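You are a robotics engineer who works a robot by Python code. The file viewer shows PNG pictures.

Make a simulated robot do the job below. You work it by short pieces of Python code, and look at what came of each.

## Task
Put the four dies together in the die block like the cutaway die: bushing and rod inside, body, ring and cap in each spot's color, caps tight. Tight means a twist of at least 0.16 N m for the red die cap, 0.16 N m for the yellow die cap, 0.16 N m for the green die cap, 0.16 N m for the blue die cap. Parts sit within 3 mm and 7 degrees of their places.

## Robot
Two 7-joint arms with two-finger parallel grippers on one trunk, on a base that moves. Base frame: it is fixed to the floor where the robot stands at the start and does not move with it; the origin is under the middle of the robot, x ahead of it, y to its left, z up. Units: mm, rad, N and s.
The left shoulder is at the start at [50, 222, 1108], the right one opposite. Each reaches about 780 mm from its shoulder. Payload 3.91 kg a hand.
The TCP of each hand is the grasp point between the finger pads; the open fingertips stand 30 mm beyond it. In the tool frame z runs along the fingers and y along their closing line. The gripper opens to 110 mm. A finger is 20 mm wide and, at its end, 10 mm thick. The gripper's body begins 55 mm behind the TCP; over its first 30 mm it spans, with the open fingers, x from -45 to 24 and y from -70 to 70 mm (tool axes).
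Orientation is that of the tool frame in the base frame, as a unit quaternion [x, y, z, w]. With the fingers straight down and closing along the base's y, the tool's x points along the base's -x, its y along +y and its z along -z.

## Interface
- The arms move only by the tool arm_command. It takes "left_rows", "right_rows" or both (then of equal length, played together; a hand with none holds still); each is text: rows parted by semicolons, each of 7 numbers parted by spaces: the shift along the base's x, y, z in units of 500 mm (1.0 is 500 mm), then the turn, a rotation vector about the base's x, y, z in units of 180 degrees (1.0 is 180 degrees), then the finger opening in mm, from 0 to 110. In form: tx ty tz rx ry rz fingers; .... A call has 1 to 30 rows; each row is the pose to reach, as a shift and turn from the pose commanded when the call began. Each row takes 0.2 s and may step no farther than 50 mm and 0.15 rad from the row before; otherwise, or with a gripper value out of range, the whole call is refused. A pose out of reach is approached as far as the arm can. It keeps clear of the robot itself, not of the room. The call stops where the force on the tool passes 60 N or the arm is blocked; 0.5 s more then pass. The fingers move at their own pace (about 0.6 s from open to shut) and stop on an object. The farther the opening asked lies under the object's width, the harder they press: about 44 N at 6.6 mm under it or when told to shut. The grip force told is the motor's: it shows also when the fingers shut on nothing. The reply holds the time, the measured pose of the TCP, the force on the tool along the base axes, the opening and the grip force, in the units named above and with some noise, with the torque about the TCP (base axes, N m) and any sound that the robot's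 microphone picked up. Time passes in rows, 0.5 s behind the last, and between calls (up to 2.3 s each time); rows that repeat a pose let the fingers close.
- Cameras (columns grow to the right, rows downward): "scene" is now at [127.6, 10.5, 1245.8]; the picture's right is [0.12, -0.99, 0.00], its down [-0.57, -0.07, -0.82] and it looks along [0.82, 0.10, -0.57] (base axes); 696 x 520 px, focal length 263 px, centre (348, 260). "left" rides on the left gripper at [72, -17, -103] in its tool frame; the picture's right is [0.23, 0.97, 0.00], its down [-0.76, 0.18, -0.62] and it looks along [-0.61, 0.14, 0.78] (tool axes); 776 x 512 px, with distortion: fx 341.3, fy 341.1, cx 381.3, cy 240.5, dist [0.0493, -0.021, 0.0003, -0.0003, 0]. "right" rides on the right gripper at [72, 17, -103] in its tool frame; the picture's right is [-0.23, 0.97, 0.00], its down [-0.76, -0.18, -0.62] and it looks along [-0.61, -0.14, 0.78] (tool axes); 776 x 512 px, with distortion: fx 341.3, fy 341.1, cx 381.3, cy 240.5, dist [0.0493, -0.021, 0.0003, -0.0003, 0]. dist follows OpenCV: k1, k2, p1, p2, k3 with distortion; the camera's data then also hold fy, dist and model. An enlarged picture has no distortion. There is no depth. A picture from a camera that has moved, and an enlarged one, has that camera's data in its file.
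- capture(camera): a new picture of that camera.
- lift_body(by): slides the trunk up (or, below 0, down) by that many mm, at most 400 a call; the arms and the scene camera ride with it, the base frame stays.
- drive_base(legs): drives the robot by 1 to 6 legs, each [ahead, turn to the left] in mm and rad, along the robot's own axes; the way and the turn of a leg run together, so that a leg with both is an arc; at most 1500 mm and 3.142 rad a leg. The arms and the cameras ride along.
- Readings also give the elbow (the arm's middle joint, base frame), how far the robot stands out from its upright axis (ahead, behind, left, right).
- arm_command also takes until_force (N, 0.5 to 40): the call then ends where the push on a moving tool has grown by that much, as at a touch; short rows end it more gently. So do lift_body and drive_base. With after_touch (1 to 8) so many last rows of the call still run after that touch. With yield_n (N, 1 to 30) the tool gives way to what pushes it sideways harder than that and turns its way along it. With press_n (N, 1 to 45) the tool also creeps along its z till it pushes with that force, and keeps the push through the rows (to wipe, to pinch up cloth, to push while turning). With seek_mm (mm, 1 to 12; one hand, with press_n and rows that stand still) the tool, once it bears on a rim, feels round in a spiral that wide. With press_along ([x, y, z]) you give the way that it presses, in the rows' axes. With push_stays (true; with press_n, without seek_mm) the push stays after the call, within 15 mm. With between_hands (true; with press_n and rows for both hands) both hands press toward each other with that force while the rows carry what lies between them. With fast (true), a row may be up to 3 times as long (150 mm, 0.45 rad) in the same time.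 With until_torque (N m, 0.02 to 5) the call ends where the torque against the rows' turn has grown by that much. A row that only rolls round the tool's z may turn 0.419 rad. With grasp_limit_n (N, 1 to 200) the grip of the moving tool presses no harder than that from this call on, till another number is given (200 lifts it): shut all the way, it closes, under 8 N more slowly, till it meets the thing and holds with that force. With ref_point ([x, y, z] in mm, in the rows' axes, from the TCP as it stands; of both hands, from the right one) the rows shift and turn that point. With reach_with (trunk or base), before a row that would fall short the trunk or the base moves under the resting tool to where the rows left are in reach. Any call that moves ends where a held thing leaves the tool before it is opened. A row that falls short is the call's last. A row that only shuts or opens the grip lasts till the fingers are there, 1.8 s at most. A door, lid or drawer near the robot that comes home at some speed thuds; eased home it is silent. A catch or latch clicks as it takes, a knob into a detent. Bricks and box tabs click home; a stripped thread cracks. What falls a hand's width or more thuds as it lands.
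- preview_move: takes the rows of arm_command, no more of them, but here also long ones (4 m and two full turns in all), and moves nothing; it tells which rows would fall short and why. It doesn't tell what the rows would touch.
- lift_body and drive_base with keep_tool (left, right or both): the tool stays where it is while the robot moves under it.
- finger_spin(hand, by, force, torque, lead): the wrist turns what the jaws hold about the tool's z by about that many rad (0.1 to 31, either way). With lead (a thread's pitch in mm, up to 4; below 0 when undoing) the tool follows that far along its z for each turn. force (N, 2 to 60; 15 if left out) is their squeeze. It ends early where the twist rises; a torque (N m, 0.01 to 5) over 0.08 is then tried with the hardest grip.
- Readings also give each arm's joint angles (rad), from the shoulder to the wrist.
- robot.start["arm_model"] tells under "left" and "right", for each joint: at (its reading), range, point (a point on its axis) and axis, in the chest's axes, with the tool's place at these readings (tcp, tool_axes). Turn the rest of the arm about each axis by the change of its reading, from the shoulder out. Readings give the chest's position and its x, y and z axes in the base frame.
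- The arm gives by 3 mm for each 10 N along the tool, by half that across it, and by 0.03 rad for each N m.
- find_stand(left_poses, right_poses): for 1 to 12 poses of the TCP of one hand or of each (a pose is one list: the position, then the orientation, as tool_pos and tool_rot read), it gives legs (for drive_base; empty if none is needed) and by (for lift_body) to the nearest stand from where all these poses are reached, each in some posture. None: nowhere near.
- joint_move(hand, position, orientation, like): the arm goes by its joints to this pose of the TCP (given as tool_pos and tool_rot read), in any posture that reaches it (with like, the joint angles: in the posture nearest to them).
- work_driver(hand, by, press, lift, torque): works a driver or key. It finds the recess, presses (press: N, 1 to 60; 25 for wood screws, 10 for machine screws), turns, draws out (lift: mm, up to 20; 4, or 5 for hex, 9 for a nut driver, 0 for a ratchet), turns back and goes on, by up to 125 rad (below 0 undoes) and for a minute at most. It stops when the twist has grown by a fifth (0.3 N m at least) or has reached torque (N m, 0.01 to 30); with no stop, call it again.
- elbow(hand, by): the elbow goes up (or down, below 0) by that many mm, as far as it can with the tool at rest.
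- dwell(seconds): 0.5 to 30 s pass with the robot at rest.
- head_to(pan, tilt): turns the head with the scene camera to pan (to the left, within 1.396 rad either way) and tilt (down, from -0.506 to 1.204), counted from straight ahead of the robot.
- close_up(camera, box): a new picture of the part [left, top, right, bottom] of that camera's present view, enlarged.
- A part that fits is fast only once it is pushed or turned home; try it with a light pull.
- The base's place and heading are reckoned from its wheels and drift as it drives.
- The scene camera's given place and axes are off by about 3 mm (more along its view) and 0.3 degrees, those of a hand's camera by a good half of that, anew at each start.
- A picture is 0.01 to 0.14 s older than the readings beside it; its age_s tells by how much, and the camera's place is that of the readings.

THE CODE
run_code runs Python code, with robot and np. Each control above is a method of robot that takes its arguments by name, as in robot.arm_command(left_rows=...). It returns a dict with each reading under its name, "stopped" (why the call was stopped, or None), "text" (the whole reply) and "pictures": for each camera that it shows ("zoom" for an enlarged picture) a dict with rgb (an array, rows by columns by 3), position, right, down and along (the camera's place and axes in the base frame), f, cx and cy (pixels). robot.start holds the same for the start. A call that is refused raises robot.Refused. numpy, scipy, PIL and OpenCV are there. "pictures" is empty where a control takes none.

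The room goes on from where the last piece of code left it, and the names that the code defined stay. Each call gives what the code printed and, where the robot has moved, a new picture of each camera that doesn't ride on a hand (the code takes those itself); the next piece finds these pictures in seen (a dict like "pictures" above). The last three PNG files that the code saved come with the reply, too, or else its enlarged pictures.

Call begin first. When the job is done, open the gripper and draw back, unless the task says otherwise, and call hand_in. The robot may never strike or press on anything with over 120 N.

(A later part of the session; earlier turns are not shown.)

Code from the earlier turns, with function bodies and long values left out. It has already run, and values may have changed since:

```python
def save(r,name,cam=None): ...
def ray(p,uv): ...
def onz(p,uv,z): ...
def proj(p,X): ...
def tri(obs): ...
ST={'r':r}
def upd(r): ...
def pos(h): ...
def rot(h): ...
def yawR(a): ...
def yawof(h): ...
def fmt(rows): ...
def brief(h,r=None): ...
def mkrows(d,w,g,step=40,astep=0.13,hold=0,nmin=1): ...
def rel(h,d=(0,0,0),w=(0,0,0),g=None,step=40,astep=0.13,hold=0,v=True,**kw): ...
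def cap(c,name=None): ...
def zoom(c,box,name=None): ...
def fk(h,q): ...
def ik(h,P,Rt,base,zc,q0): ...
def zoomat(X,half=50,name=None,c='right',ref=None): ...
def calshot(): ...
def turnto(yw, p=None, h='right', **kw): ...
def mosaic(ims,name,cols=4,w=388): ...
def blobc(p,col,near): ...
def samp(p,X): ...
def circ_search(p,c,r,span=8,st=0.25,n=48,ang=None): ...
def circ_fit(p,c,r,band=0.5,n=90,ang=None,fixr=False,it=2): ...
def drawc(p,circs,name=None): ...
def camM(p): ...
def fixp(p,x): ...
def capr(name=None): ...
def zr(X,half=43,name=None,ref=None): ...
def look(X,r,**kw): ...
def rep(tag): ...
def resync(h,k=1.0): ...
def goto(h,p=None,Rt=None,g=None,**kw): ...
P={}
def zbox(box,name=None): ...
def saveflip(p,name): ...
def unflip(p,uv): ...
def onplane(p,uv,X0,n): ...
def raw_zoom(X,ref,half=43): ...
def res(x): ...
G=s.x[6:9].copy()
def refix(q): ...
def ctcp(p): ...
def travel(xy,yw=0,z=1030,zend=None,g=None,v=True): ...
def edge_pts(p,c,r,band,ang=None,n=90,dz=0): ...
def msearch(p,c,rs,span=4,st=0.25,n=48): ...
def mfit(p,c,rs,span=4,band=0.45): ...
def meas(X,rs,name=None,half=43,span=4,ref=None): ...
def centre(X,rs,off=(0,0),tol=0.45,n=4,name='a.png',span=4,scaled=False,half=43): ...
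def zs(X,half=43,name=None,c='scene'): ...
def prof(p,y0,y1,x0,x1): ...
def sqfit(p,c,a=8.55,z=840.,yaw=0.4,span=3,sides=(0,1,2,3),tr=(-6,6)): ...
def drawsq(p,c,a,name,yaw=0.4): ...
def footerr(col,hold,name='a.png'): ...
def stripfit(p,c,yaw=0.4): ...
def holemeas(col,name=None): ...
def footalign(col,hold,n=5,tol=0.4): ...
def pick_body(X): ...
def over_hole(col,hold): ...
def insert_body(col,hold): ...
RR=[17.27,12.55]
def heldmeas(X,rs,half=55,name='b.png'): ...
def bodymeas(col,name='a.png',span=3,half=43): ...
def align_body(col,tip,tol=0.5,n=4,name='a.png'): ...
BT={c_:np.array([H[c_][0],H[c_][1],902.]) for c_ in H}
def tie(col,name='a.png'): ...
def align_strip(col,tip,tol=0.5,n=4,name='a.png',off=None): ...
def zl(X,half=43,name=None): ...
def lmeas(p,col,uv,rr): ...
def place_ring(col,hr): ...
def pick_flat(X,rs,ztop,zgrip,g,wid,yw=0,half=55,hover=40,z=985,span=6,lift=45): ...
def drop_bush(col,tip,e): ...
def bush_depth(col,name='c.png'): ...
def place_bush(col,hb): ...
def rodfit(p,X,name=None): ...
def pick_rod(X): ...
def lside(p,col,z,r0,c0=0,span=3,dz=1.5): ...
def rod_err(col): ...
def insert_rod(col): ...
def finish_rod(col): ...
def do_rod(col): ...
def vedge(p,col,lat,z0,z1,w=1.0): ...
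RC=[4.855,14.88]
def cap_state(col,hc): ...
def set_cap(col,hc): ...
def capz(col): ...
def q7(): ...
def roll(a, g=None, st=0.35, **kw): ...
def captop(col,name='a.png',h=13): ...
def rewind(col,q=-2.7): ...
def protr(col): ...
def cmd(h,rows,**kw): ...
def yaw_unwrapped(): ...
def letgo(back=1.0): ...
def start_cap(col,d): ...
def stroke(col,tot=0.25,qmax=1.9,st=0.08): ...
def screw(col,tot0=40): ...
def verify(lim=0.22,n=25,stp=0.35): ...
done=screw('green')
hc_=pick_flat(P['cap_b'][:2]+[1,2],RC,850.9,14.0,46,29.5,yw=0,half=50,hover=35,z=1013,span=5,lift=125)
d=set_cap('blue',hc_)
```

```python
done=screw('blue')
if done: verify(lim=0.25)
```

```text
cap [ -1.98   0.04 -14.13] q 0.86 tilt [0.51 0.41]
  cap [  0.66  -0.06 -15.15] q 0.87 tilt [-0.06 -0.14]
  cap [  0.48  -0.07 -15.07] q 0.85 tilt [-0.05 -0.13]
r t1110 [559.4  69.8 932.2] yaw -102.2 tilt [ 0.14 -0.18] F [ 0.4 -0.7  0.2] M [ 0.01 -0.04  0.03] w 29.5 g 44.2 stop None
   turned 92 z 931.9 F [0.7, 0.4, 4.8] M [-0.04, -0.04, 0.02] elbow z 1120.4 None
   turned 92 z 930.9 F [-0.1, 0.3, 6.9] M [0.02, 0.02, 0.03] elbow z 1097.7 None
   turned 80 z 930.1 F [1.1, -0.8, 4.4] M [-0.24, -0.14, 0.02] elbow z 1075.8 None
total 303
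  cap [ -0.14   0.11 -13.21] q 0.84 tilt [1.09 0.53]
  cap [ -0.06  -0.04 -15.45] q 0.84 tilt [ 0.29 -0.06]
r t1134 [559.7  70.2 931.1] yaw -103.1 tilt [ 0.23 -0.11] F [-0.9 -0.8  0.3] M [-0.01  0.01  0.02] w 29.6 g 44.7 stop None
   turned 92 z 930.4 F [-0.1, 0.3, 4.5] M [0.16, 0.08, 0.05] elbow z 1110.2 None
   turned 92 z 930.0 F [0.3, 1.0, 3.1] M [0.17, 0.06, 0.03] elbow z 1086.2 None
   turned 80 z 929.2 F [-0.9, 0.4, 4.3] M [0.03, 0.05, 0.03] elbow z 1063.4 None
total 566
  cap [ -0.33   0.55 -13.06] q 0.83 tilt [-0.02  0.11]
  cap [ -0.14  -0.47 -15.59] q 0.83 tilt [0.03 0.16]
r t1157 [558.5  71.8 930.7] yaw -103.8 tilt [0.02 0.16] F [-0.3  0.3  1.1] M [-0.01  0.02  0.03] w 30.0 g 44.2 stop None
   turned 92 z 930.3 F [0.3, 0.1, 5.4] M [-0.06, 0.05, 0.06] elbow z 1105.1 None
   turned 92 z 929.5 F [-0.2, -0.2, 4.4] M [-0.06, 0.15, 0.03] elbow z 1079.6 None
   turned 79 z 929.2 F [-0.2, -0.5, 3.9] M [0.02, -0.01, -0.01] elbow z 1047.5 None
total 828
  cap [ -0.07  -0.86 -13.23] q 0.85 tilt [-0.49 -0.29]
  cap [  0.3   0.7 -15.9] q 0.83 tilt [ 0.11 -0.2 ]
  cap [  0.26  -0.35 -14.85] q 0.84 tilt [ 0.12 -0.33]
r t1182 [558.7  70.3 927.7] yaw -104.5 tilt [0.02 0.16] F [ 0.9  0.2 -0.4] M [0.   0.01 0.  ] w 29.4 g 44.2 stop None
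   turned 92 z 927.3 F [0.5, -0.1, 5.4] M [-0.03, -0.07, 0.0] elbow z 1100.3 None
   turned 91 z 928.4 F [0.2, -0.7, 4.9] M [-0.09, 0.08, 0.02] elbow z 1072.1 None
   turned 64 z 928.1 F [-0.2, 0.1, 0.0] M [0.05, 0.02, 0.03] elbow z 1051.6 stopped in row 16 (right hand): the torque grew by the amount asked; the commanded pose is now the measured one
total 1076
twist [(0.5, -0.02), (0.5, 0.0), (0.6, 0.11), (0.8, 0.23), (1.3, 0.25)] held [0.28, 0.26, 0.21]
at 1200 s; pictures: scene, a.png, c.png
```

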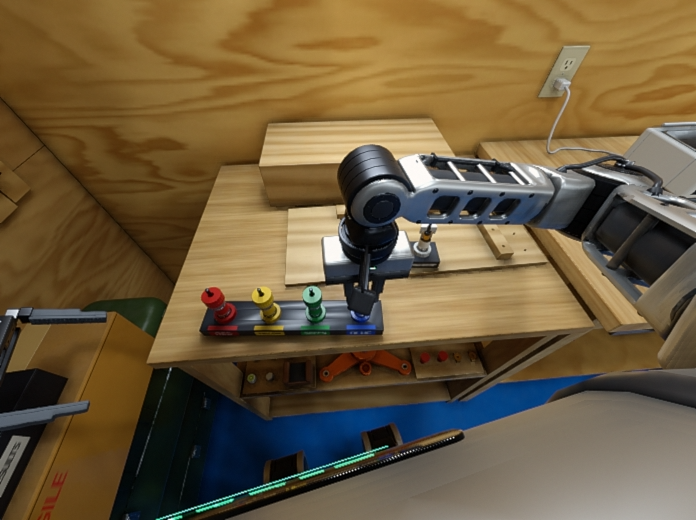

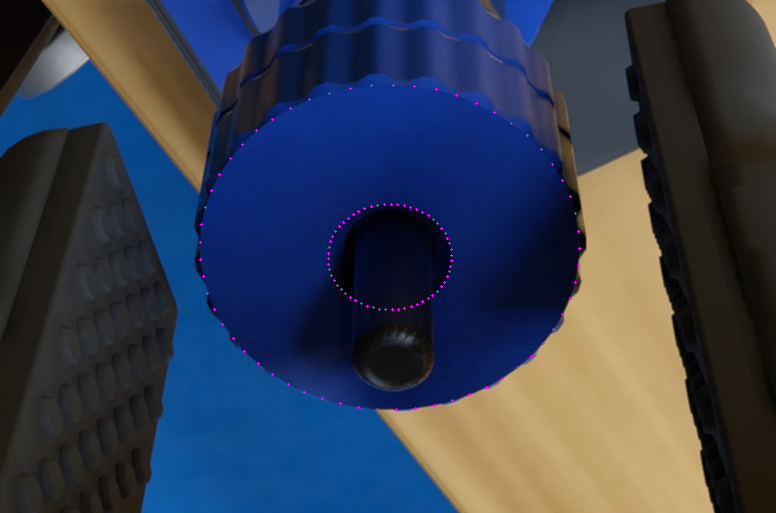

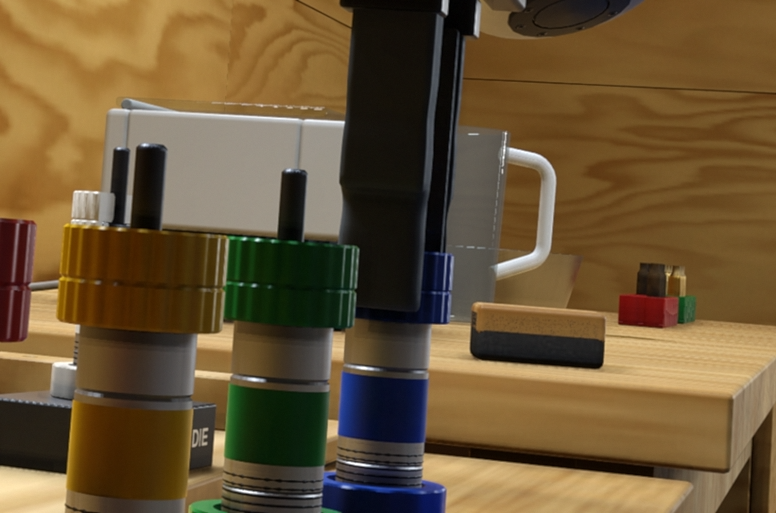

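```python
letgo(0.7)
for col in ('blue','green','yellow','red'):
    goto('right',(BT[col][0],BT[col][1],1000),yawR(0),g=70,hold=2,v=False)
    hm=holemeas(col);ref=capr()
    m=meas(BT[col]+[0,0,10],RC,None,span=3,half=50,ref=ref);m2=meas([BT[col][0],BT[col][1],853.7],RR,None,span=2.5,half=55,ref=ref)
    print(col,'hole',hm['cs'],'blockyaw %.1f'%hm['yaw'],'cap rel',ctcp(m['p'])+m['ds']-hm['cs'],'q %.2f'%m['q'],'ring rel',ctcp(m2['p'])+m2['ds']-hm['cs'],'q %.2f'%m2['q'])
goto('right',(560,200,1060),yawR(0),g=110,v=False);goto('right',(600,-200,1080),yawR(0),hold=1)
lz=zl([558,215,885],62,'a.png')
upd(robot.head_to(pan=0.05,tilt=0.9));zs([558,190,880],75,'b.png');zs([696,-60,890],45,'c.png');
```

```text
r t1200 [558.   70.2 928.1] yaw 6.9 tilt [0.8  0.05] F [ 0.4  0.1 -0.2] M [-0.02 -0.03  0.05] w 29.3 g 44.4 stop None
r t1204 [ 557.7   70.  1012.2] yaw 0.5 tilt [-0.11 -0.  ] F [ 0.6 -0.8  0.2] M [ 0.02 -0.03  0.02] w 44.3 g 0.0 stop None
blue hole [559.45  69.67 840.48] blockyaw 0.6 cap rel [-0.59  0.4  71.93] q 0.90 ring rel [-0.27  0.32 14.19] q 0.59
green hole [559.22 150.66 841.26] blockyaw 0.5 cap rel [-0.58  0.27 72.18] q 0.92 ring rel [-0.65  0.27 14.42] q 0.62
yellow hole [558.7  230.29 840.48] blockyaw 0.5 cap rel [-0.66  0.27 72.19] q 0.89 ring rel [-0.41  0.23 14.81] q 0.61
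red hole [556.86 310.44 839.54] blockyaw 0.5 cap rel [-0.5   0.19 71.72] q 0.92 ring rel [-0.58  0.53 14.39] q 0.59
r t1213 [ 600.5 -199.6 1078.8] yaw 0.5 tilt [-0.    0.11] F [ 0.5 -0.8  0.2] M [ 0.    0.   -0.03] w 110.1 g 0.1 stop None
at 1214 s; pictures: scene, a.png, b.png, c.png
```

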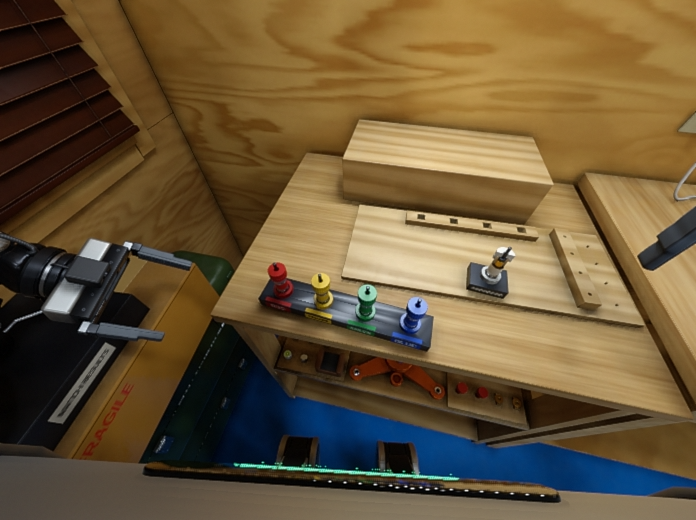

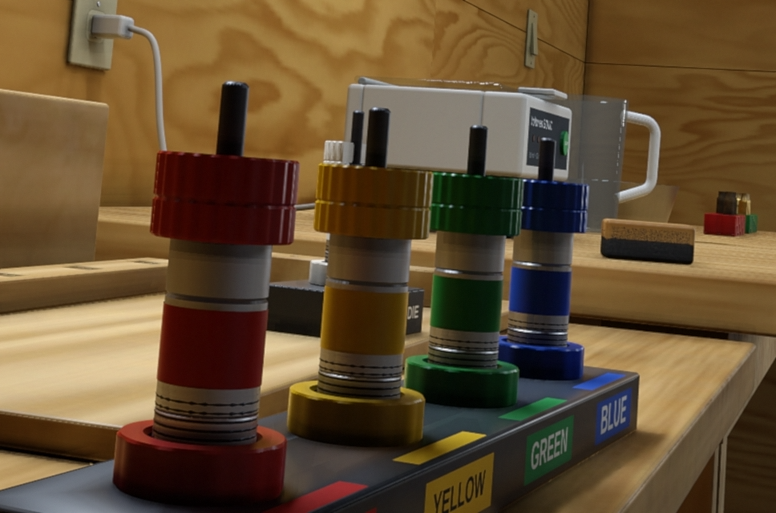

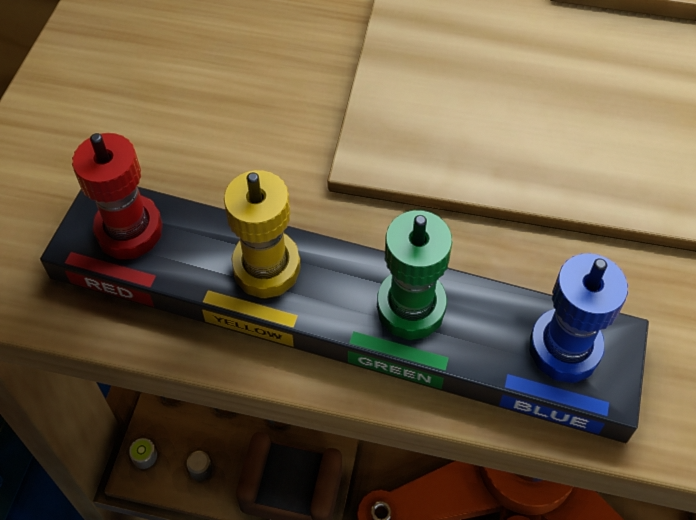

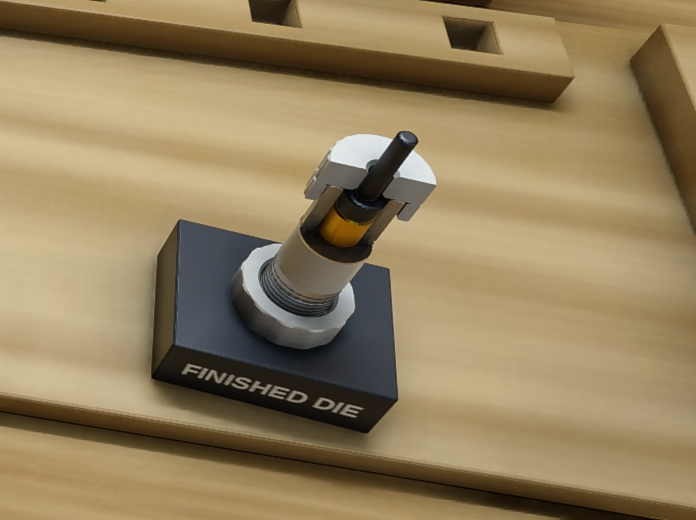

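```python
resync('left');rel('left',(0,20,130),step=25,hold=1);print(ST['r']['left_elbow'])
upd(robot.head_to(pan=-0.2,tilt=0.8));upd(robot.dwell(seconds=1));brief('right');brief('left')
zs([558,190,880],70,'a.png');
```

```text
l t1216 [ 452.   480.9 1048.2] yaw -74.0 tilt [ 16.78 -45.48] F [-0.7 -0.4 -0.2] M [ 0.02 -0.03 -0.01] w 110.0 g 0.1 stop None
[108.2, 592.2, 1156.8]
r t1218 [ 600.4 -199.4 1078.8] yaw 0.3 tilt [ 0.11 -0.11] F [0.  0.1 0.1] M [ 0.05  0.   -0.02] w 110.1 g 0.0 stop None
l t1218 [ 452.   481.  1048.2] yaw -74.1 tilt [ 16.68 -45.56] F [-0.8 -0.4  0. ] M [-0.02  0.   -0.02] w 110.0 g 0.1 stop None
at 1218 s; pictures: scene, a.png
```

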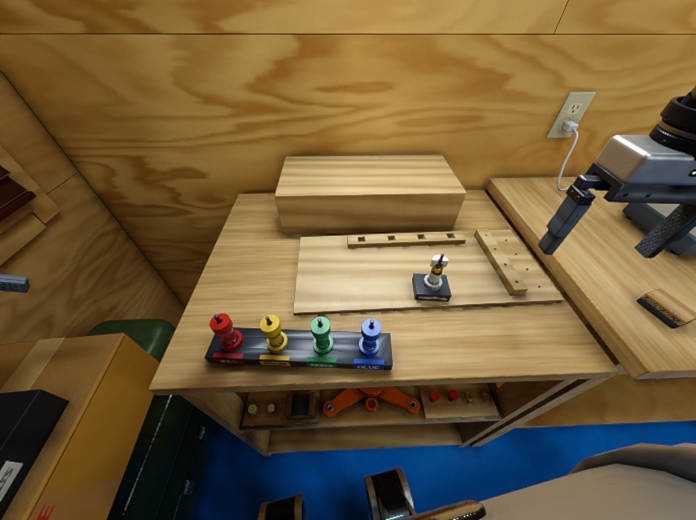

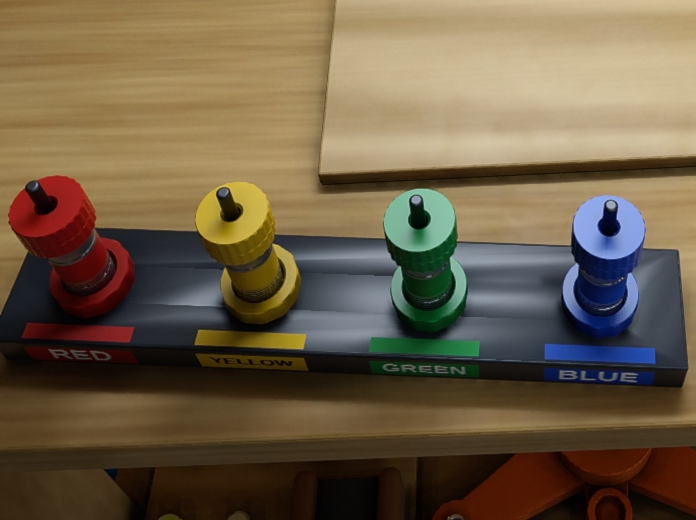

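Request:
hand_in()

```text
Handed in.
```

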